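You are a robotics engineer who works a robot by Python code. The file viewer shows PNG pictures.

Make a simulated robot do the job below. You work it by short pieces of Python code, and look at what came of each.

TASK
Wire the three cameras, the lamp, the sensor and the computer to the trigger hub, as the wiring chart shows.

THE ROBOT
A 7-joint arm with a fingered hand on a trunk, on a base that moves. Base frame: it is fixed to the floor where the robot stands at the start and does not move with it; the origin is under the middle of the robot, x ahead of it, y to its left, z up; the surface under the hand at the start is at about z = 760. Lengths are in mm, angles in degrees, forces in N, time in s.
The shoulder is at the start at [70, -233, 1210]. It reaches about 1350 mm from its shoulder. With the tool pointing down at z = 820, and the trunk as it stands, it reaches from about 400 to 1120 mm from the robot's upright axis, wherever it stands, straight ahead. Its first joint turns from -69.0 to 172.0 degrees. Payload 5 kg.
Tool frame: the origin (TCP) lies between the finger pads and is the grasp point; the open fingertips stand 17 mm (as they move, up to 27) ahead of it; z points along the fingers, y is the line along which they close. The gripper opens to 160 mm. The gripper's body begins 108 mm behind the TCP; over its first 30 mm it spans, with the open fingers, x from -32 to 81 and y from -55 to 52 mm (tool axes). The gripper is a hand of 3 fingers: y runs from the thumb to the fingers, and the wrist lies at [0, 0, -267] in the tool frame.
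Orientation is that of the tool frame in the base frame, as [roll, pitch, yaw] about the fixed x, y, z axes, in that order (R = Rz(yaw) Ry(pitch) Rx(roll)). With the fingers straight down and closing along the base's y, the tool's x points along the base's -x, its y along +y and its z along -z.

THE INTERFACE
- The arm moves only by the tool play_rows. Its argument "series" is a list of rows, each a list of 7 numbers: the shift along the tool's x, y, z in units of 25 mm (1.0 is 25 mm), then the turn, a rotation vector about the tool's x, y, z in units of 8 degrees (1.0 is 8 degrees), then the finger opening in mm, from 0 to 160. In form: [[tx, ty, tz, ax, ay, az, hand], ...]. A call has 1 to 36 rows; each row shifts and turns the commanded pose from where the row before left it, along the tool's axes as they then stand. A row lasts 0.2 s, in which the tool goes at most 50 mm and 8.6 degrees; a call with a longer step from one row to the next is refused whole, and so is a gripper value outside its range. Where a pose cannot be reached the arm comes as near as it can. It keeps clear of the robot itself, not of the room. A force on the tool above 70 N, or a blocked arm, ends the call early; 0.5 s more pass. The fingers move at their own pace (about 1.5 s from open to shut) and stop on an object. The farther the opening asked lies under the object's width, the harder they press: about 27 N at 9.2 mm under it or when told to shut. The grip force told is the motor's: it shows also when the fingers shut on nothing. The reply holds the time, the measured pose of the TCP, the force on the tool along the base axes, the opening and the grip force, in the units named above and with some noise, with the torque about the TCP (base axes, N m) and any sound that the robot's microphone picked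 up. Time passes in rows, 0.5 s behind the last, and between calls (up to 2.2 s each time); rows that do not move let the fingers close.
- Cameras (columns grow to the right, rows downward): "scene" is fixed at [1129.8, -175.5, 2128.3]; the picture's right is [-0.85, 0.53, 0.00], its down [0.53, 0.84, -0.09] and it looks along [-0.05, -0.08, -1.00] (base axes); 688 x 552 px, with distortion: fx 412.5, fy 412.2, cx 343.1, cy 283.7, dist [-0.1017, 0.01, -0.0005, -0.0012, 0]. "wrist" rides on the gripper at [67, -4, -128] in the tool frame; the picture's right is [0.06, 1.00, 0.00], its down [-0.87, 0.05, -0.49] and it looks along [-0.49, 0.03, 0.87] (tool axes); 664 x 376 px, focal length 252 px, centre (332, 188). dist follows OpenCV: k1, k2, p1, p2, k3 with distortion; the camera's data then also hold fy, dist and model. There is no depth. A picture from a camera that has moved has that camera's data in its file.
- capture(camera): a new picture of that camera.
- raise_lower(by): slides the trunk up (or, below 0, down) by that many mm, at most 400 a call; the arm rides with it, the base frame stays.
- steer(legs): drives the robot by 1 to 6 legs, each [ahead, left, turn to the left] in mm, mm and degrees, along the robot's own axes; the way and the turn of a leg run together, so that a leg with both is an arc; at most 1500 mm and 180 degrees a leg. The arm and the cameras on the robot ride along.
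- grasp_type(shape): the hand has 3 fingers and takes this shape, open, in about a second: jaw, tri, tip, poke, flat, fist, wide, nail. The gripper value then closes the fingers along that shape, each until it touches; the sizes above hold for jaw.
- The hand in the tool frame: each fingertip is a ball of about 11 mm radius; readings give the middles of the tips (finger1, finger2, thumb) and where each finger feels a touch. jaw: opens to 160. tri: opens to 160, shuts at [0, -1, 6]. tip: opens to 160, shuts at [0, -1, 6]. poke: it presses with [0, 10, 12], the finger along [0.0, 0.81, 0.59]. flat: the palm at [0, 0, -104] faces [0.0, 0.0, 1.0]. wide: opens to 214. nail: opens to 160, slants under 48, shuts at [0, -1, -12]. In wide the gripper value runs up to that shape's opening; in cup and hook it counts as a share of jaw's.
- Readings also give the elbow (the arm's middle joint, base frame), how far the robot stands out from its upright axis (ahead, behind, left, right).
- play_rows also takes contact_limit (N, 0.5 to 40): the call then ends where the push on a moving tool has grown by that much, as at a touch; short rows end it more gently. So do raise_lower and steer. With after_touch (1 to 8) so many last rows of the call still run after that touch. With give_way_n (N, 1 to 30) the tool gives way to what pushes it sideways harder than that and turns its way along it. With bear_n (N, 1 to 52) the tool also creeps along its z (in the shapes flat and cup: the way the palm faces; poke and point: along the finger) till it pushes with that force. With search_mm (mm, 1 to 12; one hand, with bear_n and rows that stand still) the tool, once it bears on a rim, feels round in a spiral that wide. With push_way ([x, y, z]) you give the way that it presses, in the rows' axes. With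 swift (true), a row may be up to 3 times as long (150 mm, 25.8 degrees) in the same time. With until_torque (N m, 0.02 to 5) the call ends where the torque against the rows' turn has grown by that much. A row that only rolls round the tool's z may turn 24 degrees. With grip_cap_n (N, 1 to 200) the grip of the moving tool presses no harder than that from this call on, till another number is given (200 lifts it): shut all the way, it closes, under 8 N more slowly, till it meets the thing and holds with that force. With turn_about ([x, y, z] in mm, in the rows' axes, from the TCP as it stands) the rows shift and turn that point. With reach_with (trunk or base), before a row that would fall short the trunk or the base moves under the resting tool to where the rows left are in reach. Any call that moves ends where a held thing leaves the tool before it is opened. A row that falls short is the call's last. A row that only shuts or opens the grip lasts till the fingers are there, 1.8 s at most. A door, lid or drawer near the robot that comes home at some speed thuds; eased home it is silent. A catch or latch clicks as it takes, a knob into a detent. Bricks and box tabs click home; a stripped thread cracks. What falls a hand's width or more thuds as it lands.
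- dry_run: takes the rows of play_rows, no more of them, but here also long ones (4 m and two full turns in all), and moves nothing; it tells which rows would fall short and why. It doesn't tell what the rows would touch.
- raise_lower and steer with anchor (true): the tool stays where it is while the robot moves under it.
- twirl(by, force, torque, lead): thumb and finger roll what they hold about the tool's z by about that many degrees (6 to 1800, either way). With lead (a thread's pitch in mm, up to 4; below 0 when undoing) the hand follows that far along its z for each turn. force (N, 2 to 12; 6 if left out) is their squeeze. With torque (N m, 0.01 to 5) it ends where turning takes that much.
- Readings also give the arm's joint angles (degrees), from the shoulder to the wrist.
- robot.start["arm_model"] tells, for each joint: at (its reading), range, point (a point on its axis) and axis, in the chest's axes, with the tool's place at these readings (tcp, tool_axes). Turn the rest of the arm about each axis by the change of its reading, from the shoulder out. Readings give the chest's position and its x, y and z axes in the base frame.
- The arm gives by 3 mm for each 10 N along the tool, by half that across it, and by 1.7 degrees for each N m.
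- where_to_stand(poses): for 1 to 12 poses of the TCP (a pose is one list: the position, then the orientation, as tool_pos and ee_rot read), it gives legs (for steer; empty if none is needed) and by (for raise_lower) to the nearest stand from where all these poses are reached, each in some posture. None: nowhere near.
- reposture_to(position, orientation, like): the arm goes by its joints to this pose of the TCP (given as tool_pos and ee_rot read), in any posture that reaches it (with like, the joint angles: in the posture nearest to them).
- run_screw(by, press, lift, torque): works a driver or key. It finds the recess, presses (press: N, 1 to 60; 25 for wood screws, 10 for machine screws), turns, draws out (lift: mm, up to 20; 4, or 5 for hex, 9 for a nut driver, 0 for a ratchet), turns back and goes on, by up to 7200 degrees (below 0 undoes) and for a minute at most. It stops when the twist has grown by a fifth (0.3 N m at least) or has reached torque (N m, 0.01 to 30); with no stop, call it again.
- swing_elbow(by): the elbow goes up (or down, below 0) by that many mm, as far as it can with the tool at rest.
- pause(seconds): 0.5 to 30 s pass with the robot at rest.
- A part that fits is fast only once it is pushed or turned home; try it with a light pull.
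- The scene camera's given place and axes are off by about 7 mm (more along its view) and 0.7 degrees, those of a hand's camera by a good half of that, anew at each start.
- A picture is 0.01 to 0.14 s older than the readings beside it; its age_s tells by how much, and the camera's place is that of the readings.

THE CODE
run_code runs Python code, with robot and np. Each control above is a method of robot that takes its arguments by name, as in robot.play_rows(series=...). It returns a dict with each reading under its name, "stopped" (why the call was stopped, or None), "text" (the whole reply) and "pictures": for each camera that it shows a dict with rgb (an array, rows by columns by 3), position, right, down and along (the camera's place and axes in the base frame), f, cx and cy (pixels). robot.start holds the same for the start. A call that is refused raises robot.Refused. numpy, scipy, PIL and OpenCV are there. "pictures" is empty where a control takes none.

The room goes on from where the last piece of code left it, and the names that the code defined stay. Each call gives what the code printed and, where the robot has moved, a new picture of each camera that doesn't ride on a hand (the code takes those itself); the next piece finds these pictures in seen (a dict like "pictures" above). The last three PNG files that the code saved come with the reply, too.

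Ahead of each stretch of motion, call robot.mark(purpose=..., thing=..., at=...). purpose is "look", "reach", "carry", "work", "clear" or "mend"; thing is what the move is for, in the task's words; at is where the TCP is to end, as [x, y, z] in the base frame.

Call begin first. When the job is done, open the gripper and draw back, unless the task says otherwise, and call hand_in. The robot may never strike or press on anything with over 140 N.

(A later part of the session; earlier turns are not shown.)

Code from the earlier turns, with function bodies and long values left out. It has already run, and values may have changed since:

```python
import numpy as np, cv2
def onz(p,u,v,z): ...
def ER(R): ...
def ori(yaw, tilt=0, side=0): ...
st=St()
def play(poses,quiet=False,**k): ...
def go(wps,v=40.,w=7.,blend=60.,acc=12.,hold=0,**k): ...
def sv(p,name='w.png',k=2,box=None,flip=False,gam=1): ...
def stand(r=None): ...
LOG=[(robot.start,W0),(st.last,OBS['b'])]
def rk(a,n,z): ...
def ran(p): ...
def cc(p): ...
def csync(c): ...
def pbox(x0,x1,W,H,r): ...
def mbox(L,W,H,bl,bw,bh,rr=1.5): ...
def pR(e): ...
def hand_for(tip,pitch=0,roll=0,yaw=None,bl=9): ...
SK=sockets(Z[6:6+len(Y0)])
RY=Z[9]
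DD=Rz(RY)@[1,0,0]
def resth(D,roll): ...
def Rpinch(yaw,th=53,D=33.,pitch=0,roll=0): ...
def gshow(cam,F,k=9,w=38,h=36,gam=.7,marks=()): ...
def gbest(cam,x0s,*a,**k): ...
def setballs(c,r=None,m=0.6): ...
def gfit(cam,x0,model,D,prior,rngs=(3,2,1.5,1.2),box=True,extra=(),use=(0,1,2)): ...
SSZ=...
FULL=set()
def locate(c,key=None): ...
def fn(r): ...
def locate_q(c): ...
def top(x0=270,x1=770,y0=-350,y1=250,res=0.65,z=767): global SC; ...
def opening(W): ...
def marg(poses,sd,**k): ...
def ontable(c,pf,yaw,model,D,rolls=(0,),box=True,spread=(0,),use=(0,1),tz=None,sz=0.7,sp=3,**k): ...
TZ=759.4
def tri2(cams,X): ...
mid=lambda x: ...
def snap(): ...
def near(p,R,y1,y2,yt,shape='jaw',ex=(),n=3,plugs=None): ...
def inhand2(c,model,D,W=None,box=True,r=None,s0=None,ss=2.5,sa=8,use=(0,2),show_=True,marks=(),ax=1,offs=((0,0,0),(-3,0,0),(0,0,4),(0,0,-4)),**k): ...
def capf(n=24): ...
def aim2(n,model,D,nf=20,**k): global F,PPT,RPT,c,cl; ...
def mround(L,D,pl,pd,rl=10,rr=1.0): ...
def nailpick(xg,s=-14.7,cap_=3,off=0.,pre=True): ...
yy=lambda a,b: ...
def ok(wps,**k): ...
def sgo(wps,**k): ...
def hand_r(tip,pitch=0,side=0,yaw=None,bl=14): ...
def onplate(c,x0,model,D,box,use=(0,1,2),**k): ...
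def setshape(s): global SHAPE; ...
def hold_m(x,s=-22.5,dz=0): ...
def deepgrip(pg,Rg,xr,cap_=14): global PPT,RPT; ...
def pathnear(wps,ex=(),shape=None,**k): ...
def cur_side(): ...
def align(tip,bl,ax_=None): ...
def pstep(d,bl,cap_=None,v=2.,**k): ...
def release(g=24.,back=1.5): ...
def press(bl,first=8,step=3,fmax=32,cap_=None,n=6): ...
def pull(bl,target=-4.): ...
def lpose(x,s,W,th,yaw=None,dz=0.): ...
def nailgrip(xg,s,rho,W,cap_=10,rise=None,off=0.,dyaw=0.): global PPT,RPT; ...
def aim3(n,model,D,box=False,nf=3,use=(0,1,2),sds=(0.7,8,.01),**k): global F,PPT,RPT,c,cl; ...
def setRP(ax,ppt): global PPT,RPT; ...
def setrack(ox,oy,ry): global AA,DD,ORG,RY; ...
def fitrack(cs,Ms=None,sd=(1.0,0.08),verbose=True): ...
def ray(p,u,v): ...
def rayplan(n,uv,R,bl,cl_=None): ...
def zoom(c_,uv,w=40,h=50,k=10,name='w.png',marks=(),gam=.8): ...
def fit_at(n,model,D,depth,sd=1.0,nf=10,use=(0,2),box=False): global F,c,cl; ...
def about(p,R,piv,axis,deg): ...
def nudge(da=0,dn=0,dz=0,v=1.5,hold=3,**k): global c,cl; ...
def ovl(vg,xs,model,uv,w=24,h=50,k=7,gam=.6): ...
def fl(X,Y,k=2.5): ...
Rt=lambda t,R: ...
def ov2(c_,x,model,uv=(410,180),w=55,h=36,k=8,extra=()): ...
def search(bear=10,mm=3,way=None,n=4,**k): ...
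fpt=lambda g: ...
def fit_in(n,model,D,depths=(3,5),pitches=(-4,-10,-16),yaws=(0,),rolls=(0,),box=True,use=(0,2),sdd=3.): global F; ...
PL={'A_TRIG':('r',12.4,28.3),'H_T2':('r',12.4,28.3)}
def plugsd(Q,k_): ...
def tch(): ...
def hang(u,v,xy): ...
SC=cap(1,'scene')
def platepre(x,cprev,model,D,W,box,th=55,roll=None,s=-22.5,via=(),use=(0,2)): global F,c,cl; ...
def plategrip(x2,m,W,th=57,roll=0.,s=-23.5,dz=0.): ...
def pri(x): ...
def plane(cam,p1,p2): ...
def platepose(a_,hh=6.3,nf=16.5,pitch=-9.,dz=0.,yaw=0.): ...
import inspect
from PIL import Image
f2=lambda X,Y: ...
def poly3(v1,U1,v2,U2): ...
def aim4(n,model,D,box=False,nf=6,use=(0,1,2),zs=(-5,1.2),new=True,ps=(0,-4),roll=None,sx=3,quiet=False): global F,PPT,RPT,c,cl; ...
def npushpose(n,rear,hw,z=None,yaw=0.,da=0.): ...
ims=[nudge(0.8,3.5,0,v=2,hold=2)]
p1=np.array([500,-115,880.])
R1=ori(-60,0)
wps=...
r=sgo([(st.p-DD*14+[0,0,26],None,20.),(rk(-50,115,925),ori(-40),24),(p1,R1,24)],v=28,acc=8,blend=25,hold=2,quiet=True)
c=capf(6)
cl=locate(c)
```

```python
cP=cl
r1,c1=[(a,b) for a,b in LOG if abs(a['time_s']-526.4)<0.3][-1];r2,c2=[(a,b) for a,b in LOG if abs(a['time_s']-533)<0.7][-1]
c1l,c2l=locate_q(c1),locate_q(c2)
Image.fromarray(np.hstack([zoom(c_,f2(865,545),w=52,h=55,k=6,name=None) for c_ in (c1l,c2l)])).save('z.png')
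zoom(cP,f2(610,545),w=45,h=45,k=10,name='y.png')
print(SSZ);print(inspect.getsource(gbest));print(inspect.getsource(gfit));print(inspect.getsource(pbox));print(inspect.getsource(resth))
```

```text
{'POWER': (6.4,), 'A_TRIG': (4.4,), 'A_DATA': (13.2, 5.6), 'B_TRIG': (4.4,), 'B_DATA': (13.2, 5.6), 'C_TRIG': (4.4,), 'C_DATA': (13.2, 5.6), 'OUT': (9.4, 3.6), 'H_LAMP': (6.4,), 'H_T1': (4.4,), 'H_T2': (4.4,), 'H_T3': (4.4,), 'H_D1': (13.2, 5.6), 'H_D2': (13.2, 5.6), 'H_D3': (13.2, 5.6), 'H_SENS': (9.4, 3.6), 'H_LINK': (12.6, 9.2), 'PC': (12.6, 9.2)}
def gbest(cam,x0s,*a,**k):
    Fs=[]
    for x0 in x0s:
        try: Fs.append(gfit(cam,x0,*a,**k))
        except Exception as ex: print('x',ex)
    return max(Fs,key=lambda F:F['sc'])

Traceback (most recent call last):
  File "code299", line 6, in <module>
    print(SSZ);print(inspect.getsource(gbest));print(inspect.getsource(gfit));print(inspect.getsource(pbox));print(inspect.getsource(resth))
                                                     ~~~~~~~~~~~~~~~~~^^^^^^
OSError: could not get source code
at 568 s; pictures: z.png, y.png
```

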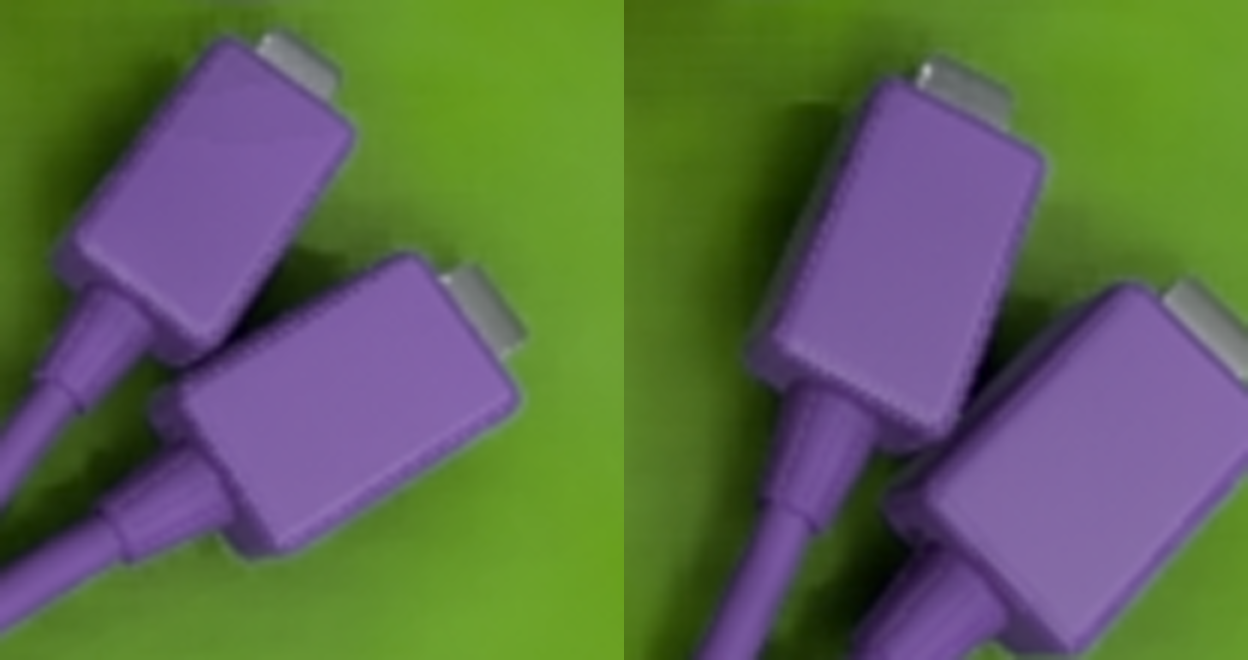

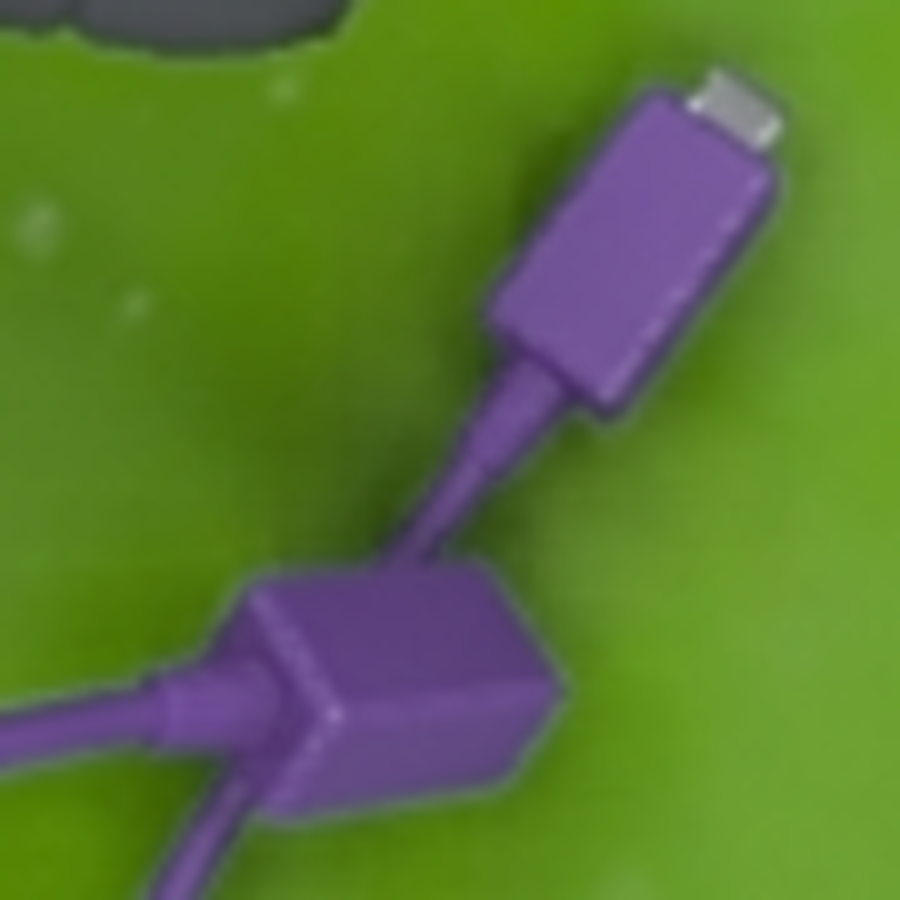

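```python
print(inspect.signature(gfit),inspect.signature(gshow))
MP=mbox(28,16,12.4,7.2,8.3,2.6);DP=np.array([28,16,12.4,7.2,8.3,2.6])
p0,R0=st.p.copy(),st.R.copy();last=st.last;ims=[]
for rr,c_,uf_,ur_ in ((r1,c1l,(855,468),(808,530)),(r2,c2l,(872,482),(838,570)),(last,cP,(663,483),(634,530))):
    st.last=rr;vg=cc(c_);pf=np.array(onz(vg,*f2(*uf_),TZ+10));pr=np.array(onz(vg,*f2(*ur_),TZ+10));yw=np.degrees(np.arctan2(*(pf-pr)[1::-1]))
    F=ontable(c_,pf,yw,MP,DP,box=True,spread=(-2,0,2),use=(0,2));im=gshow(vg,F,w=36,h=42,k=6);ims.append(im[:,im.shape[1]//2:])
xP2=F['x'].copy();st.last=last;st.p,st.R=p0,R0
Image.fromarray(np.hstack(ims)).save('f.png')
```

```text
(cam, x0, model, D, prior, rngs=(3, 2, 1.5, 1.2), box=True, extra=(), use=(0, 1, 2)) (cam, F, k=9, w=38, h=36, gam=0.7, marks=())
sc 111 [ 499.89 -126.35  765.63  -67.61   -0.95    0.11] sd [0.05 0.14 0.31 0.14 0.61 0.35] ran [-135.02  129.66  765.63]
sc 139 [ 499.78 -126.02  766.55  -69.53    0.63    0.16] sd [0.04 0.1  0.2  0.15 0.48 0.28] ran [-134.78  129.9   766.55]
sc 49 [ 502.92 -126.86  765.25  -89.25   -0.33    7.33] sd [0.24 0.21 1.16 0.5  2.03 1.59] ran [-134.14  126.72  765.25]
at 568 s; pictures: f.png
```

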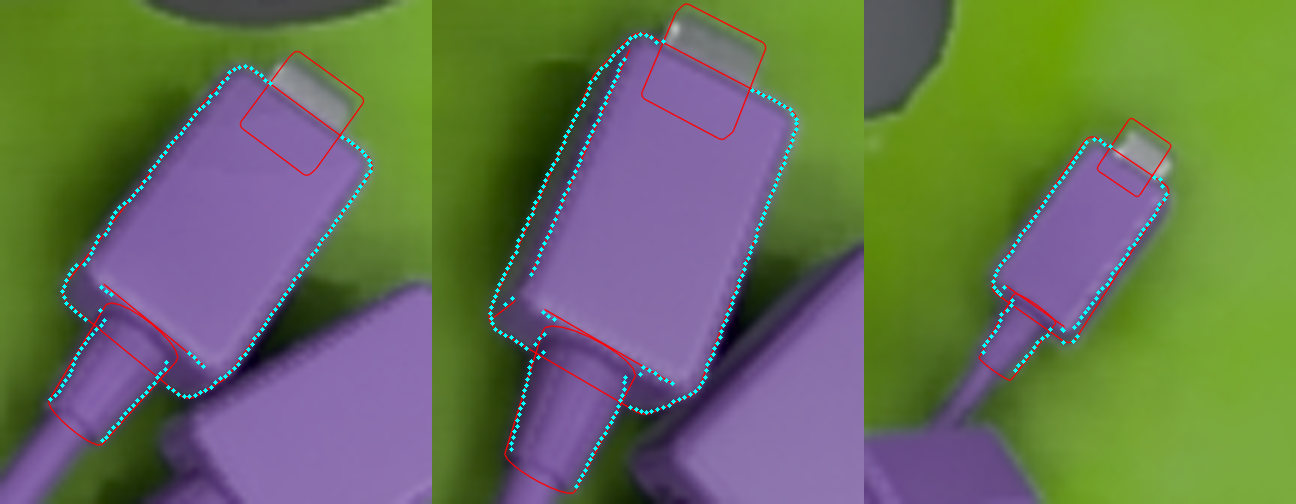

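```python
MP=mbox(28,16,12.4,6.2,8.3,2.6);DP=np.array([28,16,12.4,6.2,8.3,2.6])
vg=cc(cP);cl=cP
o,d=ray(vg,*f2(603,592));sp=np.array([501,-71,767.]);os_=np.array(SC['position'])
m=tri2([vg,SC],[o+d*200,sp]);print(m,ran(m),np.linalg.norm(m-o))
setballs(cP);Fs=[]
for rng in (175,195,215):
  for pit in (30,45,60):
    for ro in (-45,45):
      for yw in (-100,-125):
        R_=pR([yw,pit,ro]);x0=np.r_[o+d*rng+R_@[14,0,0],yw,pit,ro]
        try: Fs.append(gfit(vg,x0,MP,DP,lambda x:[(x[4]-45)/40],rngs=(6,4,3,2,1.5,1.2),use=(0,2)))
        except Exception as e: pass
Fs.sort(key=lambda F:-F['sc'])
for F in Fs[:6]: print(round(F['sc']),F['x'],np.linalg.norm(mid(F['x'])-o))
F=Fs[0];Image.fromarray(gshow(vg,F,w=36,h=30,k=9)).save('f.png')
```

```text
[498.29 -70.25 761.02] [-85.53 156.1  761.02] 250.35550472331175
85 [ 490.76  -74.46  772.1  -132.41   51.76  -31.13] 228.20797434262553
85 [ 490.76  -74.46  772.13 -132.42   51.79  -31.12] 228.17266976108036
85 [ 490.76  -74.47  772.07 -132.39   51.83  -31.21] 228.232487239225
82 [ 490.36  -74.9   771.29 -134.17   44.95  -34.62] 230.19663415078995
82 [ 490.36  -74.9   771.35 -134.14   44.98  -34.69] 230.12522825182975
82 [ 490.35  -74.91  771.32 -134.13   44.95  -34.72] 230.15979488387254
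at 568 s; pictures: f.png
```

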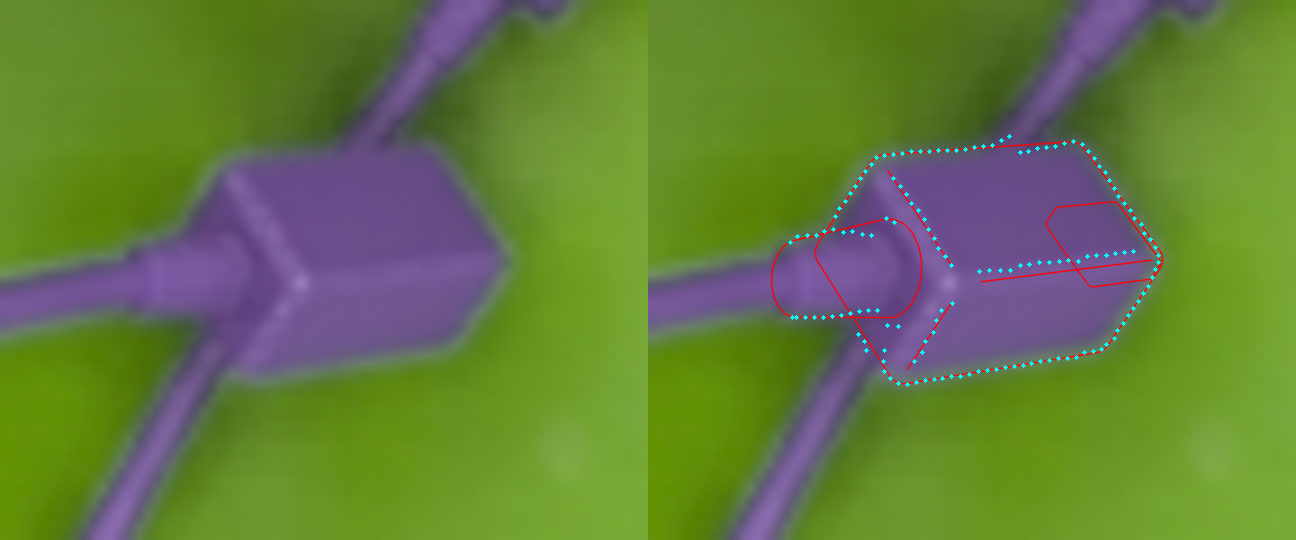

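```python
xP1=F['x'].copy()
def fpose(x,W,th=55,s=-23.5,roll=0.):
    """B1 pose on a plug in any attitude"""
    D_=W+20.5;Rp=pR(x[3:]);R=Rp@Rpinch(0,th,D_,roll=roll);return x[:3]+Rp@[s,0,0]-R@np.array([7.5,0,5.6]),R
x=xP1.copy();x[:3]+=d*5
g=opening(16)+3
for th in (50,55,62,70):
    pg,Rg=fpose(x,16,th);print(th,pg,ER(Rg),marg([(pg,Rg)],stand()),near(pg,Rg,g/2+10.5,g/2+10.5,-g/2-11,'jaw',n=3),[(pg+Rg@t).round() for t in ([15,g/2+10.5,6],[-15,g/2+10.5,6],[0,-g/2-11,5])])
print(g,near(st.p,st.R,90.5,90.5,-91,'jaw',n=3),st.last['joint angles'],st.last["joints allow a turn about the tool's z of"])
```

```text
50 [497.52 -70.42 791.14] [-162.87    1.39   47.77] [np.float64(18.0)] [(9.3, 'table', 'f10.0'), (54.8, 'H_D2', 'f12.0'), (60.5, 'tops', 'palm')] [array([522., -73., 778.]), array([502., -95., 779.]), array([480., -55., 793.])]
55 [497.84 -70.06 791.73] [-164.84    5.7    49.25] [np.float64(18.0)] [(9.5, 'table', 'f10.0'), (51.9, 'H_D2', 'f12.0'), (57.7, 'B_TRIG', 'cam')] [array([522., -73., 779.]), array([503., -95., 782.]), array([480., -55., 793.])]
62 [498.29 -69.47 792.49] [-167.44   11.82   51.09] [np.float64(17.418504150525393)] [(9.6, 'table', 'f1nail'), (48.3, 'H_D2', 'f12.0'), (56.2, 'B_TRIG', 'cam')] [array([522., -73., 779.]), array([504., -96., 785.]), array([480., -55., 793.])]
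70 [498.8  -68.67 793.26] [-170.24   18.89   52.91] [np.float64(15.048799685568412)] [(9.3, 'table', 'f1nail'), (45.1, 'H_D2', 'f12.0'), (57.3, 'B_TRIG', 'palm')] [array([522., -73., 779.]), array([505., -95., 789.]), array([480., -55., 792.])]
23.9563732174866 [(54.2, 'tops', 'f21.0'), (60.7, 'H_D2', 'f20.0'), (61.7, 'B_TRIG', 'f21.0')] [22.7, 10.4, 5.7, 83.0, 23.3, -108.4, -61.6] [260.0, -170.0]
at 568 s; pictures: none, as the robot has not moved
```

```python
pg,Rg=fpose(x,16,58);pp=pg-Rg[:,2]*30
robot.mark(purpose='reach',thing='purple lead plug for HUB SENSOR',at=pg.round().tolist())
setshape('jaw');csync(cP)
wps=[(pp-Rg[:,2]*22,Rg,36),(pp,Rg,30)]
print(pathnear(wps,v=22,w=8,blend=12))
r=sgo(wps,v=22,w=8,acc=7,blend=12,hold=2,quiet=True);print(fn(r),r['fingertips'])
c=capf(8);LOG.append((st.last,c));cl=locate(c);vg=cc(cl);setballs(cl);sv(c,'w.png',2,flip=True)
x0s=[]
for k in (-6,0,6,12):
    for pit in (46,54):
        x0=xP1.copy();x0[:3]+=d*k;x0[4]=pit;x0s.append(x0)
F=gbest(vg,x0s,MP,DP,lambda x:[(x[4]-50)/20],rngs=(6,4,3,2,1.5,1.2),use=(0,2));x2=F['x'].copy();print(F['sc'],x2,F['sd'])
m=tri2([cc(cP),vg],[mid(xP1),mid(x2)]);print(mid(xP1),mid(x2),m);Image.fromarray(gshow(vg,F,w=36,h=36,k=9)).save('f.png')
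```

```text
[('table', (37.7, 'f10.0')), ('tops', (45.0, 'f22.0')), ('H_D2', (48.7, 'f11.0')), ('hub', (49.3, 'f21.0'))]
13 clear (67, 'rack') | every row is in reach
[-0.18 -0.09 -0.06] [[15.7, 23.7, 5.4], [-14.8, 24.1, 5.6], [0.4, -27.3, 4.1]]
sockets [] shift [0. 0. 0. 0. 0. 0.] res None
59.76757131207689 [ 492.05  -75.92  769.5  -132.89   46.08  -28.9 ] [0.48 0.3  0.85 0.46 0.34 0.78]
[496.6  -68.07 783.1 ] [498.66 -68.81 779.58] [497.58 -68.73 777.81]
at 573 s; pictures: scene, w.png, f.png
```

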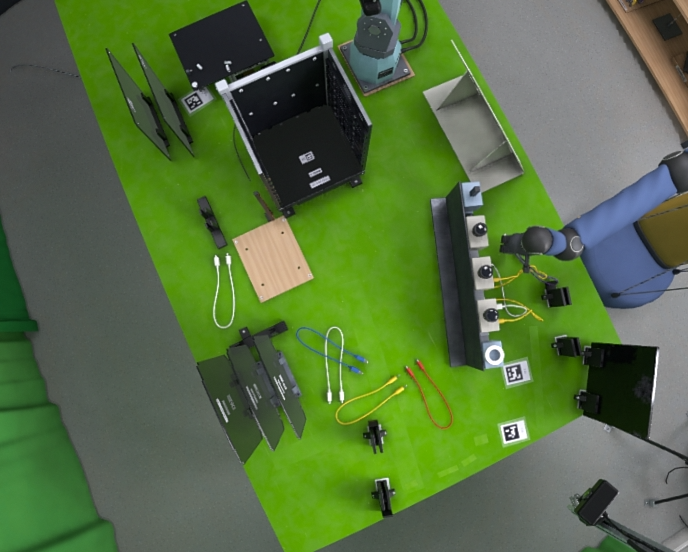

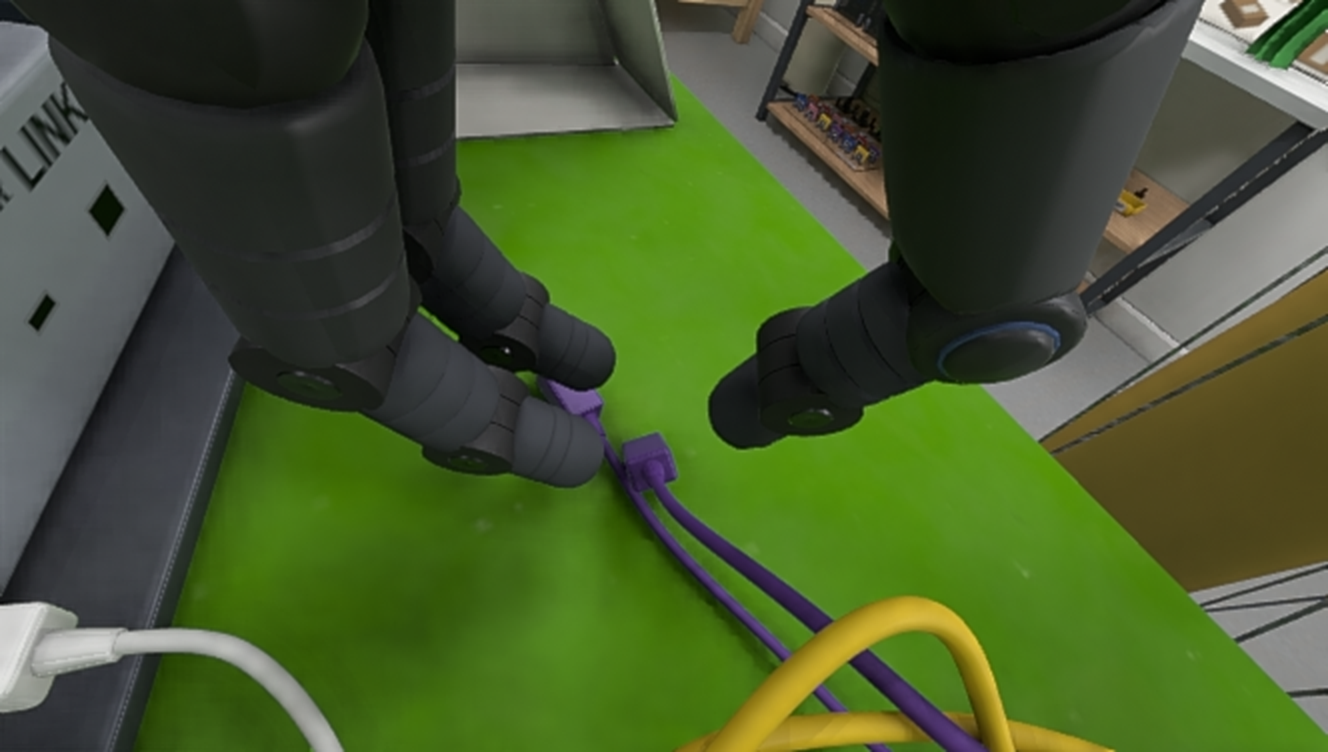

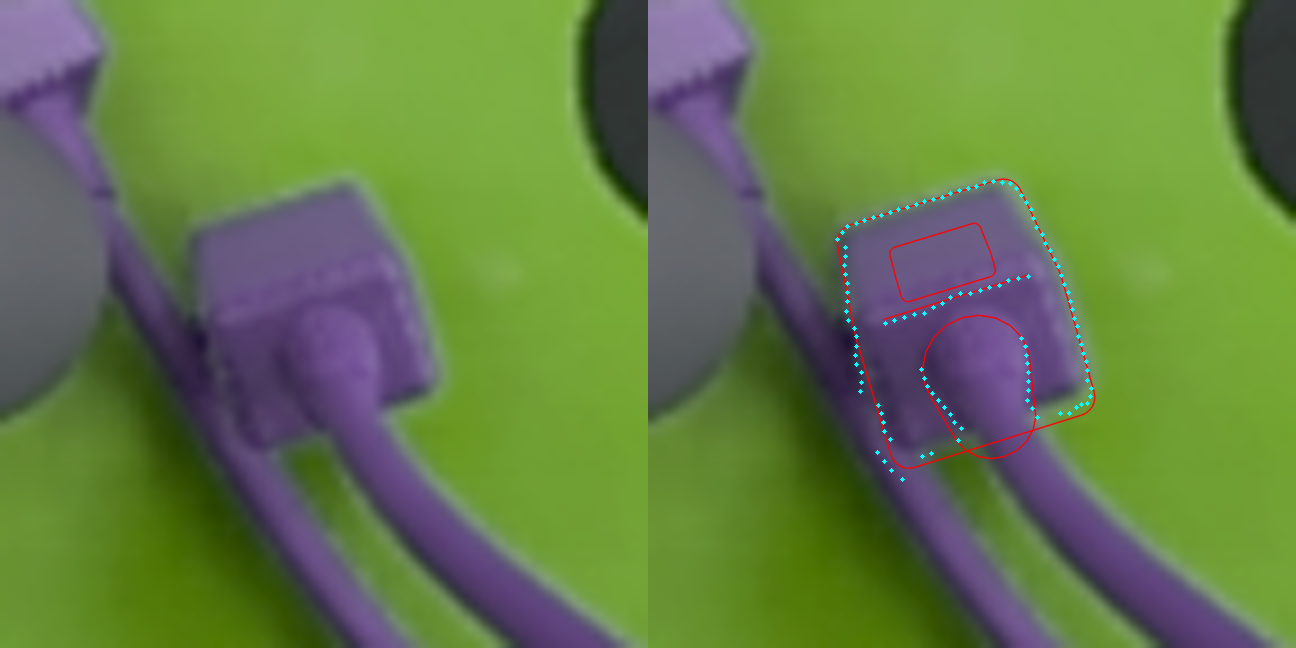

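```python
m0=m+[0,0,-0.5]
x0=x2.copy();x0[:3]+=m0-mid(x2)
F=gbest(vg,[x0],MP,DP,lambda x:list((mid(x)-m0)/0.3)+[(x[4]-48)/10],rngs=(2,1.5,1.2),use=(0,2));xr=F['x'].copy();print(F['sc'],xr)
Image.fromarray(gshow(vg,F,w=36,h=36,k=9)).save('f.png');csync(cl)
pg,Rg=fpose(xr,16,58,s=-23.5);g=25.
B_=[(pg+Rg@t) for t in ([15,g/2+10.5,6],[-15,g/2+10.5,6],[0,-g/2-11,5])];print([b.round(1) for b in B_],[(pR(xP2[3:]).T@(b-xP2[:3])).round(1) for b in B_])
r=go([(pg-Rg[:,2]*10,Rg,g),(pg,Rg,g)],v=7,acc=3,blend=4,hold=2,quiet=True);print(fn(r),r.get('touch'),r['fingertips'])
c=capf(6);LOG.append((st.last,c));zoom(c,f2(655,430),w=45,h=40,k=10,name='z.png');
```

```text
56.444210430664 [ 490.99  -76.57  767.5  -132.59   45.91  -28.92]
[array([522.6, -75.1, 777.3]), array([503.2, -96.7, 784.6]), array([481.2, -53.6, 791.8])] [array([-51.4,  21.8,   9.6]), array([-30. ,   3.1,  19.3]), array([-73.4, -17.1,  29.4])]
[-0.05 -0.72  0.47] None [[15.2, 23.9, 6.0], [-14.3, 22.9, 5.7], [-0.4, -23.9, 5.1]]
at 575 s; pictures: scene, f.png, z.png
```

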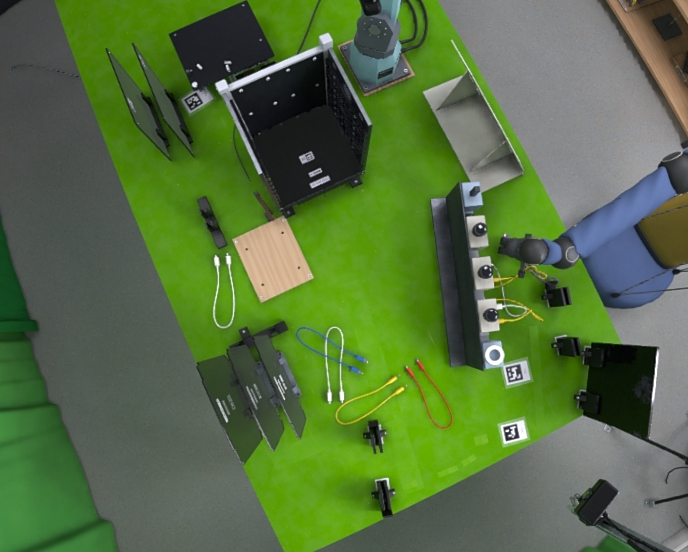

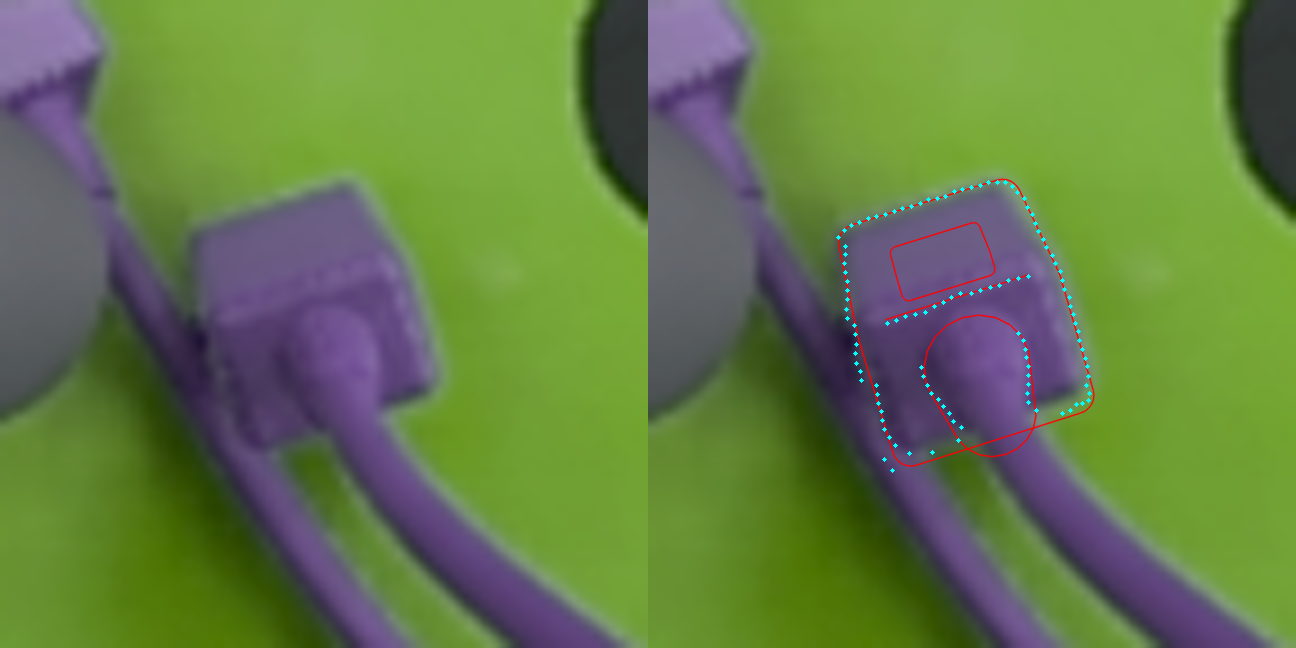

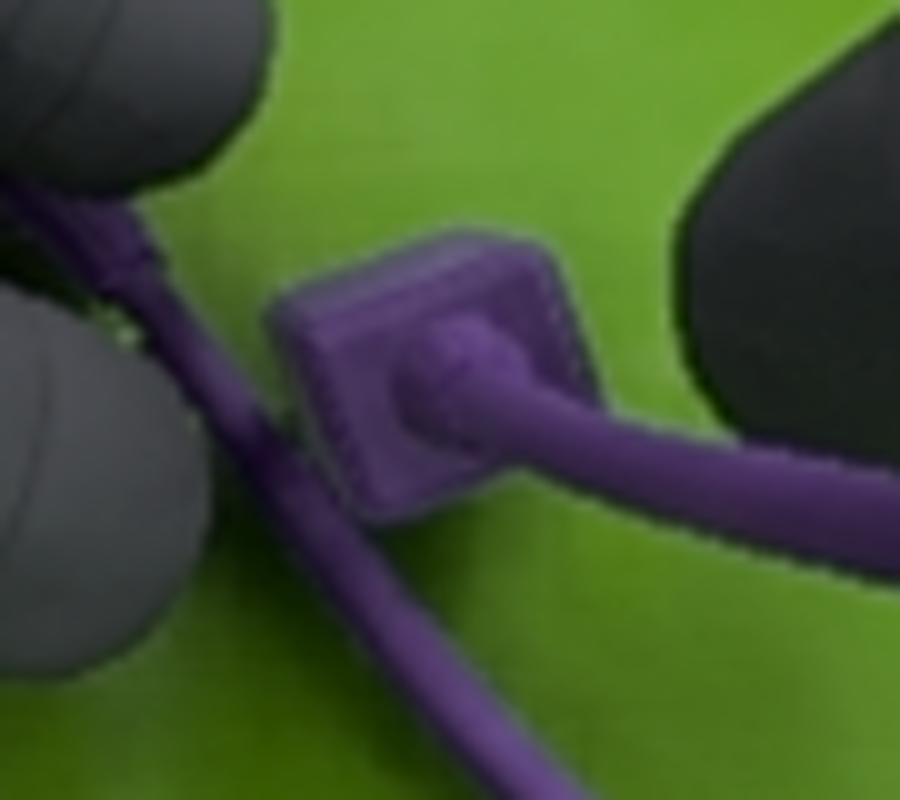

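```python
RPT=st.R.T@pR(xr[3:]);PPT=st.R.T@(xr[:3]-st.p)
r=play([(st.p,st.R,0.)],grip_cap_n=10,quiet=True);print(fn(r),r['finger_force'],r['fingertips'],r.get('touch'))
c=capf(8);LOG.append((st.last,c));cl=locate(c)
F=inhand2(cl,MP,DP,box=True,s0=-23.5,ss=3)
```

```text
[-0.16  0.14 -0.11] 9.6 [[15.0, 16.2, 5.4], [-15.4, 9.2, 6.0], [-0.1, -16.6, 4.5]] [[10.3, 8.6, 6.5], None, [4.5, -6.6, 5.1]]
sockets [] shift [0. 0. 0. 0. 0. 0.] res None
sc 40 a,n,z [-97.77 158.27 763.71] ypr [-100.34   44.27  -26.68] sd [0.62 0.43 0.8  0.56 0.32 0.81] moved [4.41 1.81 0.89] [ 6.12 -1.77  2.54]
 touches in plug [[-26.5, 8.6, 1.6], [-28.5, -7.6, 0.7]] balls [[-27.9, 17.5, 1.8], [-13.4, -2.7, 20.6], [-29.1, -18.6, 0.5]]
at 576 s; pictures: scene, f.png
```

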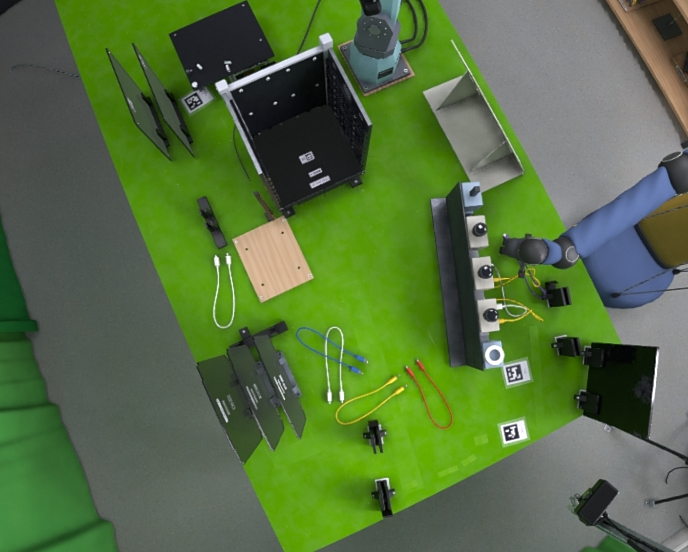

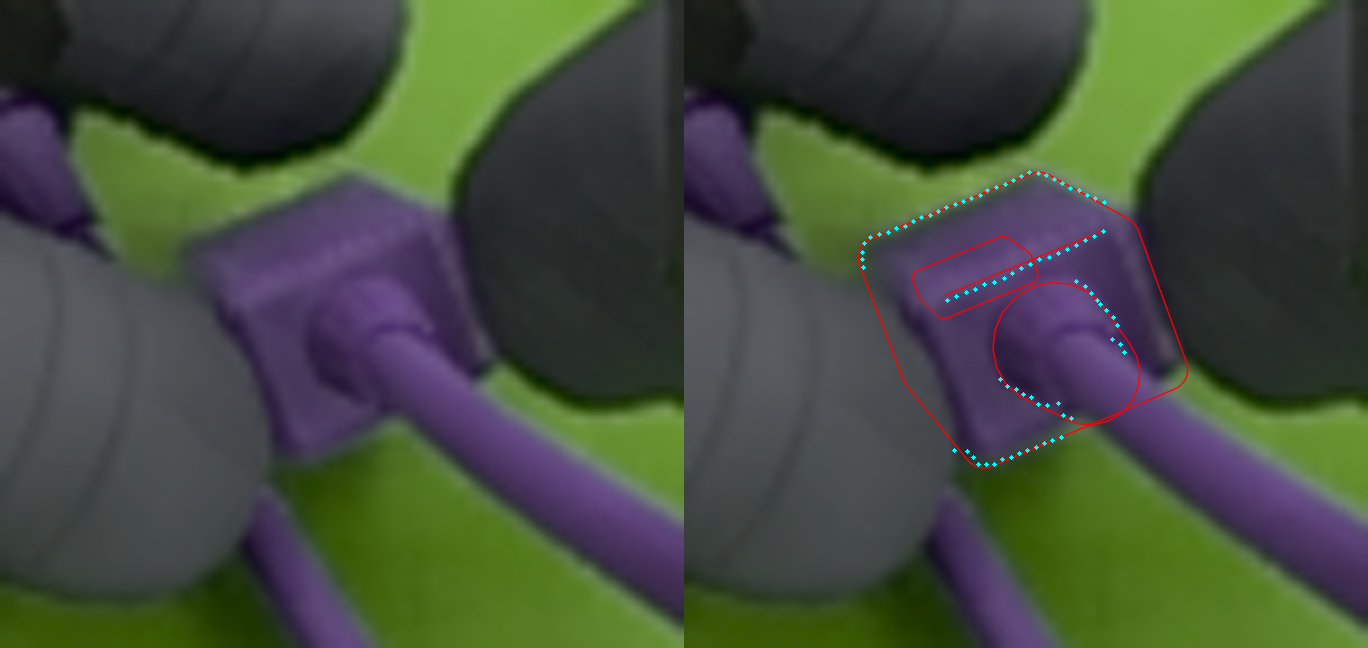

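```python
RPT,PPT=F['RPT'],F['PPT']-F['RPT'][:,0]*2.5;csync(cl)
S_=SK['H_SENS'];PL['H_SENS']=None;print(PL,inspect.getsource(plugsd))
del PL['H_SENS']
p_,R_=hand_for(S_-DD*14,0,0,bl=6.2)
pm,Rm=hand_for(rk(-118,95,812),15,-8,yaw=RY-40,bl=6.2)
wps=[(st.p+[0,0,25],None,None),(pm,Rm,None),(p_-DD*14,R_,None),(p_,R_,None)]
print(pathnear(wps,v=25,w=7,blend=20),marg([(pm,Rm),(p_,R_)],stand()),near(p_+DD*20.2,R_,16.2,9.2,-16.6,'jaw',n=4))
robot.mark(purpose='carry',thing='purple lead plug for HUB SENSOR',at=(p_+DD*20).round().tolist())
r=sgo(wps,v=25,w=7,acc=6,blend=20,hold=2,quiet=True);print(fn(r),r['finger_force'],r['fingertips'],r.get('touch'))
aim2('H_SENS',MP,DP,box=True,s0=-25)
```

```text
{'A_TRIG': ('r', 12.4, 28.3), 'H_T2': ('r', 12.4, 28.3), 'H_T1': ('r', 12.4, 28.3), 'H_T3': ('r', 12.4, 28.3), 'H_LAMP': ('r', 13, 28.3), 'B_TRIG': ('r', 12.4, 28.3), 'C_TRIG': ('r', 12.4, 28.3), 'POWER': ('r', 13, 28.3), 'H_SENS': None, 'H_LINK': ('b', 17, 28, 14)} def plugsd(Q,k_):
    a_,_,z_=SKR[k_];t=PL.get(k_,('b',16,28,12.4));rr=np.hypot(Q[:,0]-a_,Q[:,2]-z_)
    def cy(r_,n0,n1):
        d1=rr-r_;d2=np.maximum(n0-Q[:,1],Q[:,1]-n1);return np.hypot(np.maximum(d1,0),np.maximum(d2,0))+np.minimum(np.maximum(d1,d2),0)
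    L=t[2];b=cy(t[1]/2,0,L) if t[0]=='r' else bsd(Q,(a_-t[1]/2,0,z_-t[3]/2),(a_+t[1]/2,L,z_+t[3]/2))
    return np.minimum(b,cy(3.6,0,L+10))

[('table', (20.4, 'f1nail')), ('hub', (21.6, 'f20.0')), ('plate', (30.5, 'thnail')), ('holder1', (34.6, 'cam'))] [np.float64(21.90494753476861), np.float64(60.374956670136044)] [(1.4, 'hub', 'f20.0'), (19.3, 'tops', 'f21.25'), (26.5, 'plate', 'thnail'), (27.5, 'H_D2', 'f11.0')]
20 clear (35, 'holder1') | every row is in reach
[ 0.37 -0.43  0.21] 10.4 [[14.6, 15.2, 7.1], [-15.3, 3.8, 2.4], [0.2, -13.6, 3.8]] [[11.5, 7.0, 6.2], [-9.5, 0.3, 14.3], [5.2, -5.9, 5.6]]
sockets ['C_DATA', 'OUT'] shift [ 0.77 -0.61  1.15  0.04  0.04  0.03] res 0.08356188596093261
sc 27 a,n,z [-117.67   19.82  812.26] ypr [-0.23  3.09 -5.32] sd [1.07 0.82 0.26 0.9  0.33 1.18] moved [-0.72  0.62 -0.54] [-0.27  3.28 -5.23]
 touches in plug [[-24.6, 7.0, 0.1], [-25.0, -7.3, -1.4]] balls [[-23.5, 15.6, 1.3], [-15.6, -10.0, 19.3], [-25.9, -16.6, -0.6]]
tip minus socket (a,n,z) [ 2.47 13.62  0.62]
at 582 s; pictures: scene, w.png, f.png
```

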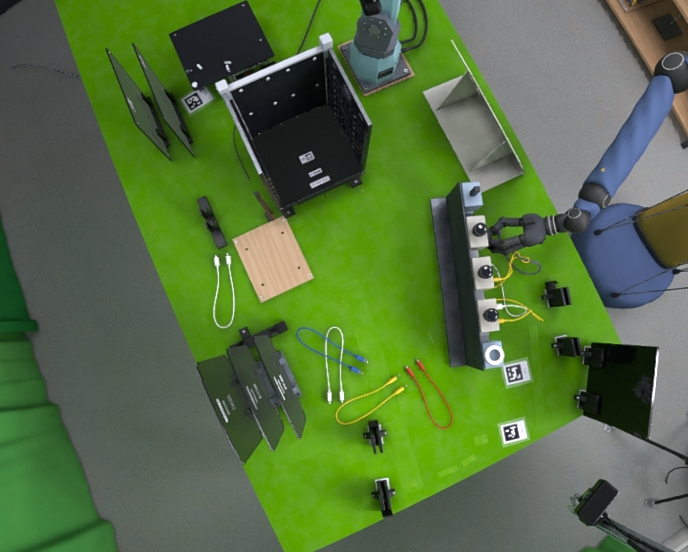

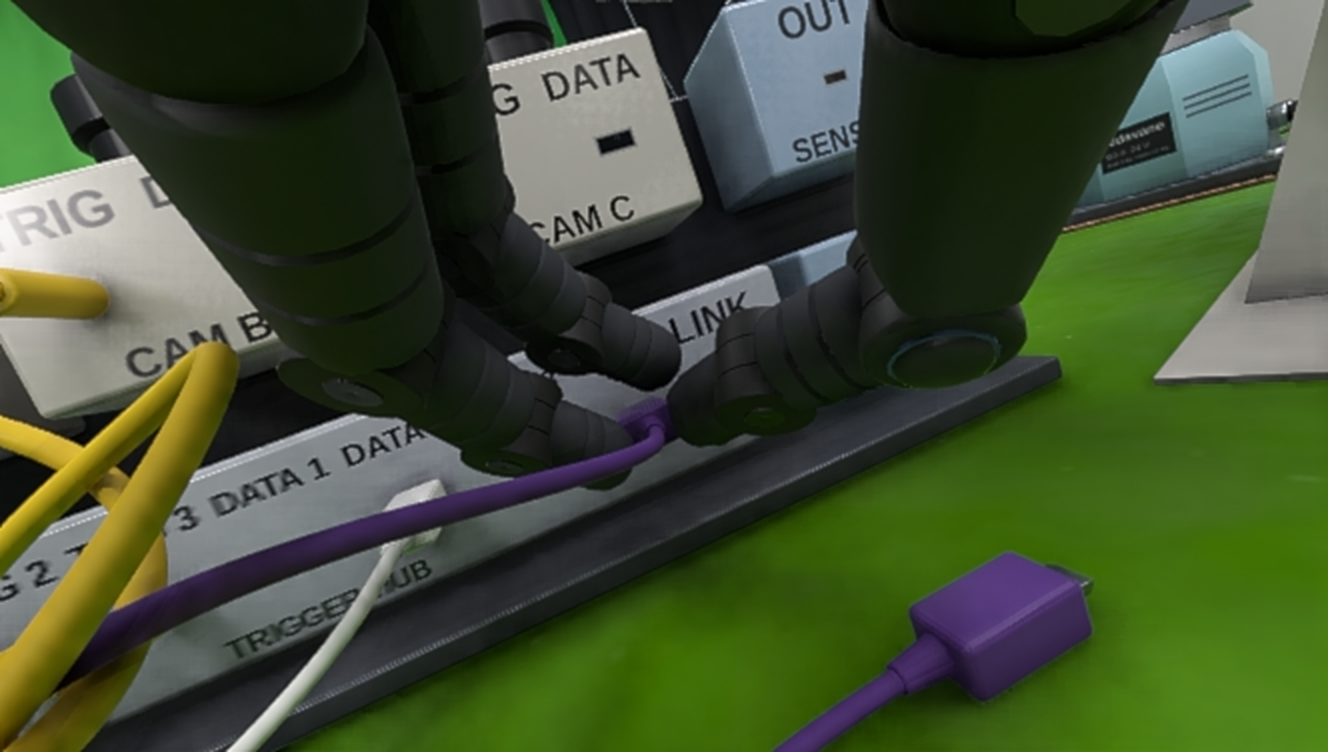

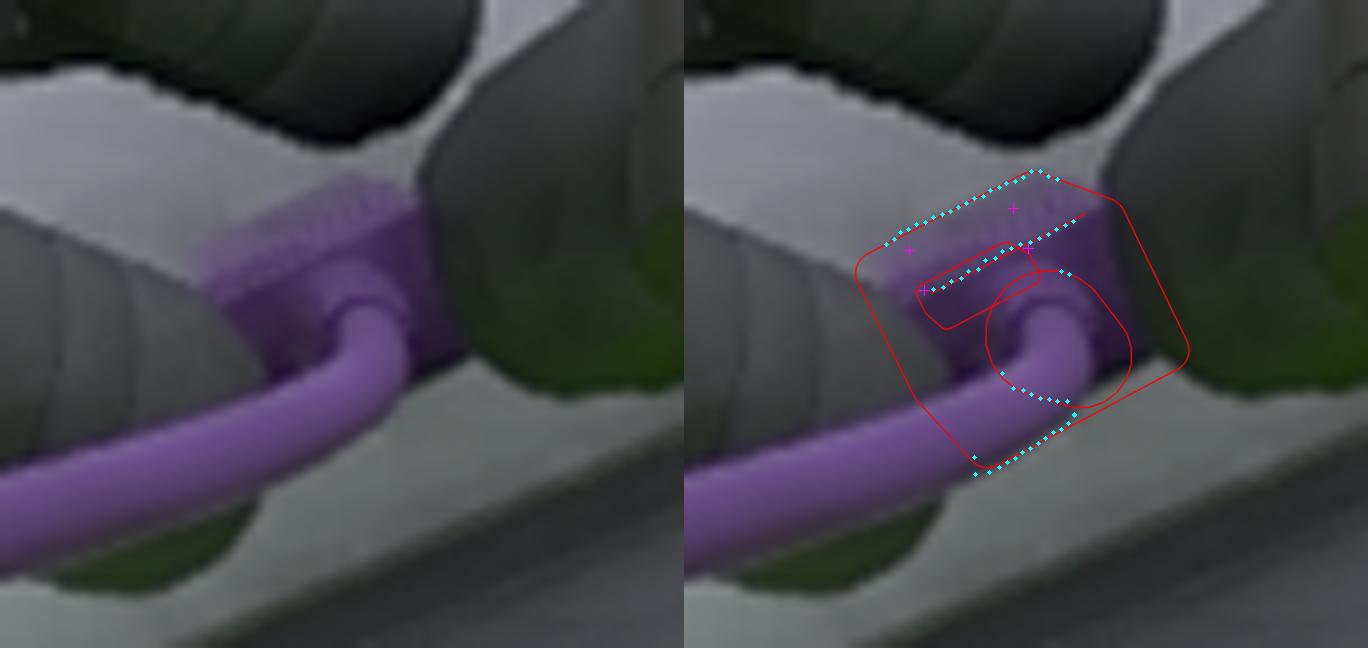

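```python
rA,cA=LOG[-2];rB,cB=LOG[-1]
def enh2(c_,uv,w=22,h=22,k=15,gam=0.55):
    u0,v0=int(uv[0]-w),int(uv[1]-h);im=c_['rgbf'][v0:v0+2*h,u0:u0+2*w]/255.
    im=cv2.resize(im.astype(np.float32),None,fx=k,fy=k,interpolation=cv2.INTER_CUBIC).clip(0,1)
    im=(im/np.percentile(im,99)).clip(0,1)**gam;return (im[::-1,::-1]*255).astype(np.uint8)
uv=f2(648,425);Image.fromarray(np.hstack([enh2(cA,uv),enh2(cB,uv)])).save('z.png')
print(((np.array(rB['touch'][1])-PPT)@RPT).round(1),rA['fingertips'],rB['fingertips'],rB['width'],rA['width'])
for r_,c_ in LOG:
    t=np.array(r_['fingertips'])
    if r_['shape']=='jaw' and r_['finger_force']>4 and r_.get('touch') and r_['touch'][0] and r_['touch'][2]: print(r_['time_s'],r_['finger_force'],round(np.linalg.norm(t[0]-t[2]),1),round(np.linalg.norm(np.array(r_['touch'][0])-r_['touch'][2]),1),r_['touch'],t[1])
```

```text
[-9.2 -9.1  7.3] [[15.0, 16.2, 5.4], [-15.4, 9.2, 6.0], [-0.1, -16.6, 4.5]] [[14.6, 15.2, 7.1], [-15.3, 3.8, 2.4], [0.2, -13.6, 3.8]] 5.5 6.8
73.3 9.5 30.0 12.6 [[10.1, 7.9, 5.8], None, [4.2, -3.2, 4.5]] [-15.1   3.1   4.6]
78.0 9.1 29.7 12.9 [[10.4, 6.8, 6.2], None, [4.0, -4.3, 4.4]] [-14.8   2.4   3.1]
81.2 8.6 29.7 13.7 [[11.5, 6.9, 6.1], None, [4.7, -4.9, 4.4]] [-14.8   2.4   3.1]
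84.8 20.5 29.1 13.7 [[10.9, 6.4, 6.1], None, [2.1, -3.9, 4.0]] [-14.4  -0.5   3.4]
84.8 20.5 29.1 13.7 [[10.9, 6.4, 6.1], None, [2.1, -3.9, 4.0]] [-14.4  -0.5   3.4]
87.0 20.5 28.8 14.3 [[11.2, 6.9, 5.5], None, [1.8, -3.8, 3.9]] [-14.4  -0.5   3.4]
88.2 20.1 29.5 15.7 [[11.0, 6.8, 5.7], [-16.1, -3.7, 7.5], [0.9, -5.0, 3.7]] [-15.   -1.8   1.9]
91.7 19.6 28.9 15.4 [[11.5, 7.8, 6.7], None, [0.9, -3.2, 4.7]] [-15.1  -0.1   3.4]
114.7 9.4 34.5 16.0 [[12.8, 9.1, 7.2], None, [5.2, -4.9, 5.3]] [-14.6   3.9   4.2]
140.2 4.8 36.3 23.4 [[15.6, 13.6, 10.9], None, [3.9, -6.2, 6.8]] [-15.1   8.8   4.6]
141.3 18.1 34.6 17.6 [[12.3, 11.5, 5.1], [-9.0, 0.8, 14.9], [4.1, -4.1, 5.9]] [-15.4   3.5   3.1]
144.0 8.1 33.7 15.5 [[10.9, 8.9, 5.6], None, [4.1, -5.0, 6.1]] [-15.6   6.1   3.4]
145.3 7.8 34.2 15.9 [[10.9, 9.1, 4.7], None, [3.5, -4.9, 6.0]] [-15.6   6.1   3.4]
147.5 9.6 34.2 17.7 [[11.0, 10.2, 4.4], None, [3.0, -5.5, 6.2]] [-15.6   6.1   3.4]
252.0 4.4 30.7 13.0 [[10.9, 7.3, 5.9], None, [5.0, -4.3, 5.3]] [-15.2   6.7   4.7]
258.1 4.4 29.7 11.8 [[11.2, 6.3, 5.5], None, [5.5, -4.0, 6.5]] [-15.2   6.7   4.7]
419.4 4.8 25.3 14.4 [[8.9, 2.3, 4.8], [-10.1, 12.1, 17.1], [-2.1, -5.2, 10.4]] [-14.7  15.1   7.1]
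498.2 10.2 30.5 12.8 [[10.8, 8.3, 5.5], None, [4.3, -2.7, 4.9]] [-14.5   3.9   2.6]
501.9 10.4 30.9 13.1 [[11.2, 7.2, 6.2], None, [5.0, -4.3, 5.6]] [-14.6   2.4   3. ]
502.9 10.3 30.9 12.7 [[10.8, 7.9, 6.4], None, [5.4, -3.4, 4.4]] [-14.6   2.4   3. ]
576.1 9.6 36.1 16.3 [[10.3, 8.6, 6.5], None, [4.5, -6.6, 5.1]] [-15.4   9.2   6. ]
580.7 10.4 32.4 14.4 [[11.5, 7.0, 6.2], [-9.5, 0.3, 14.3], [5.2, -5.9, 5.6]] [-15.3   3.8   2.4]
at 582 s; pictures: z.png
```

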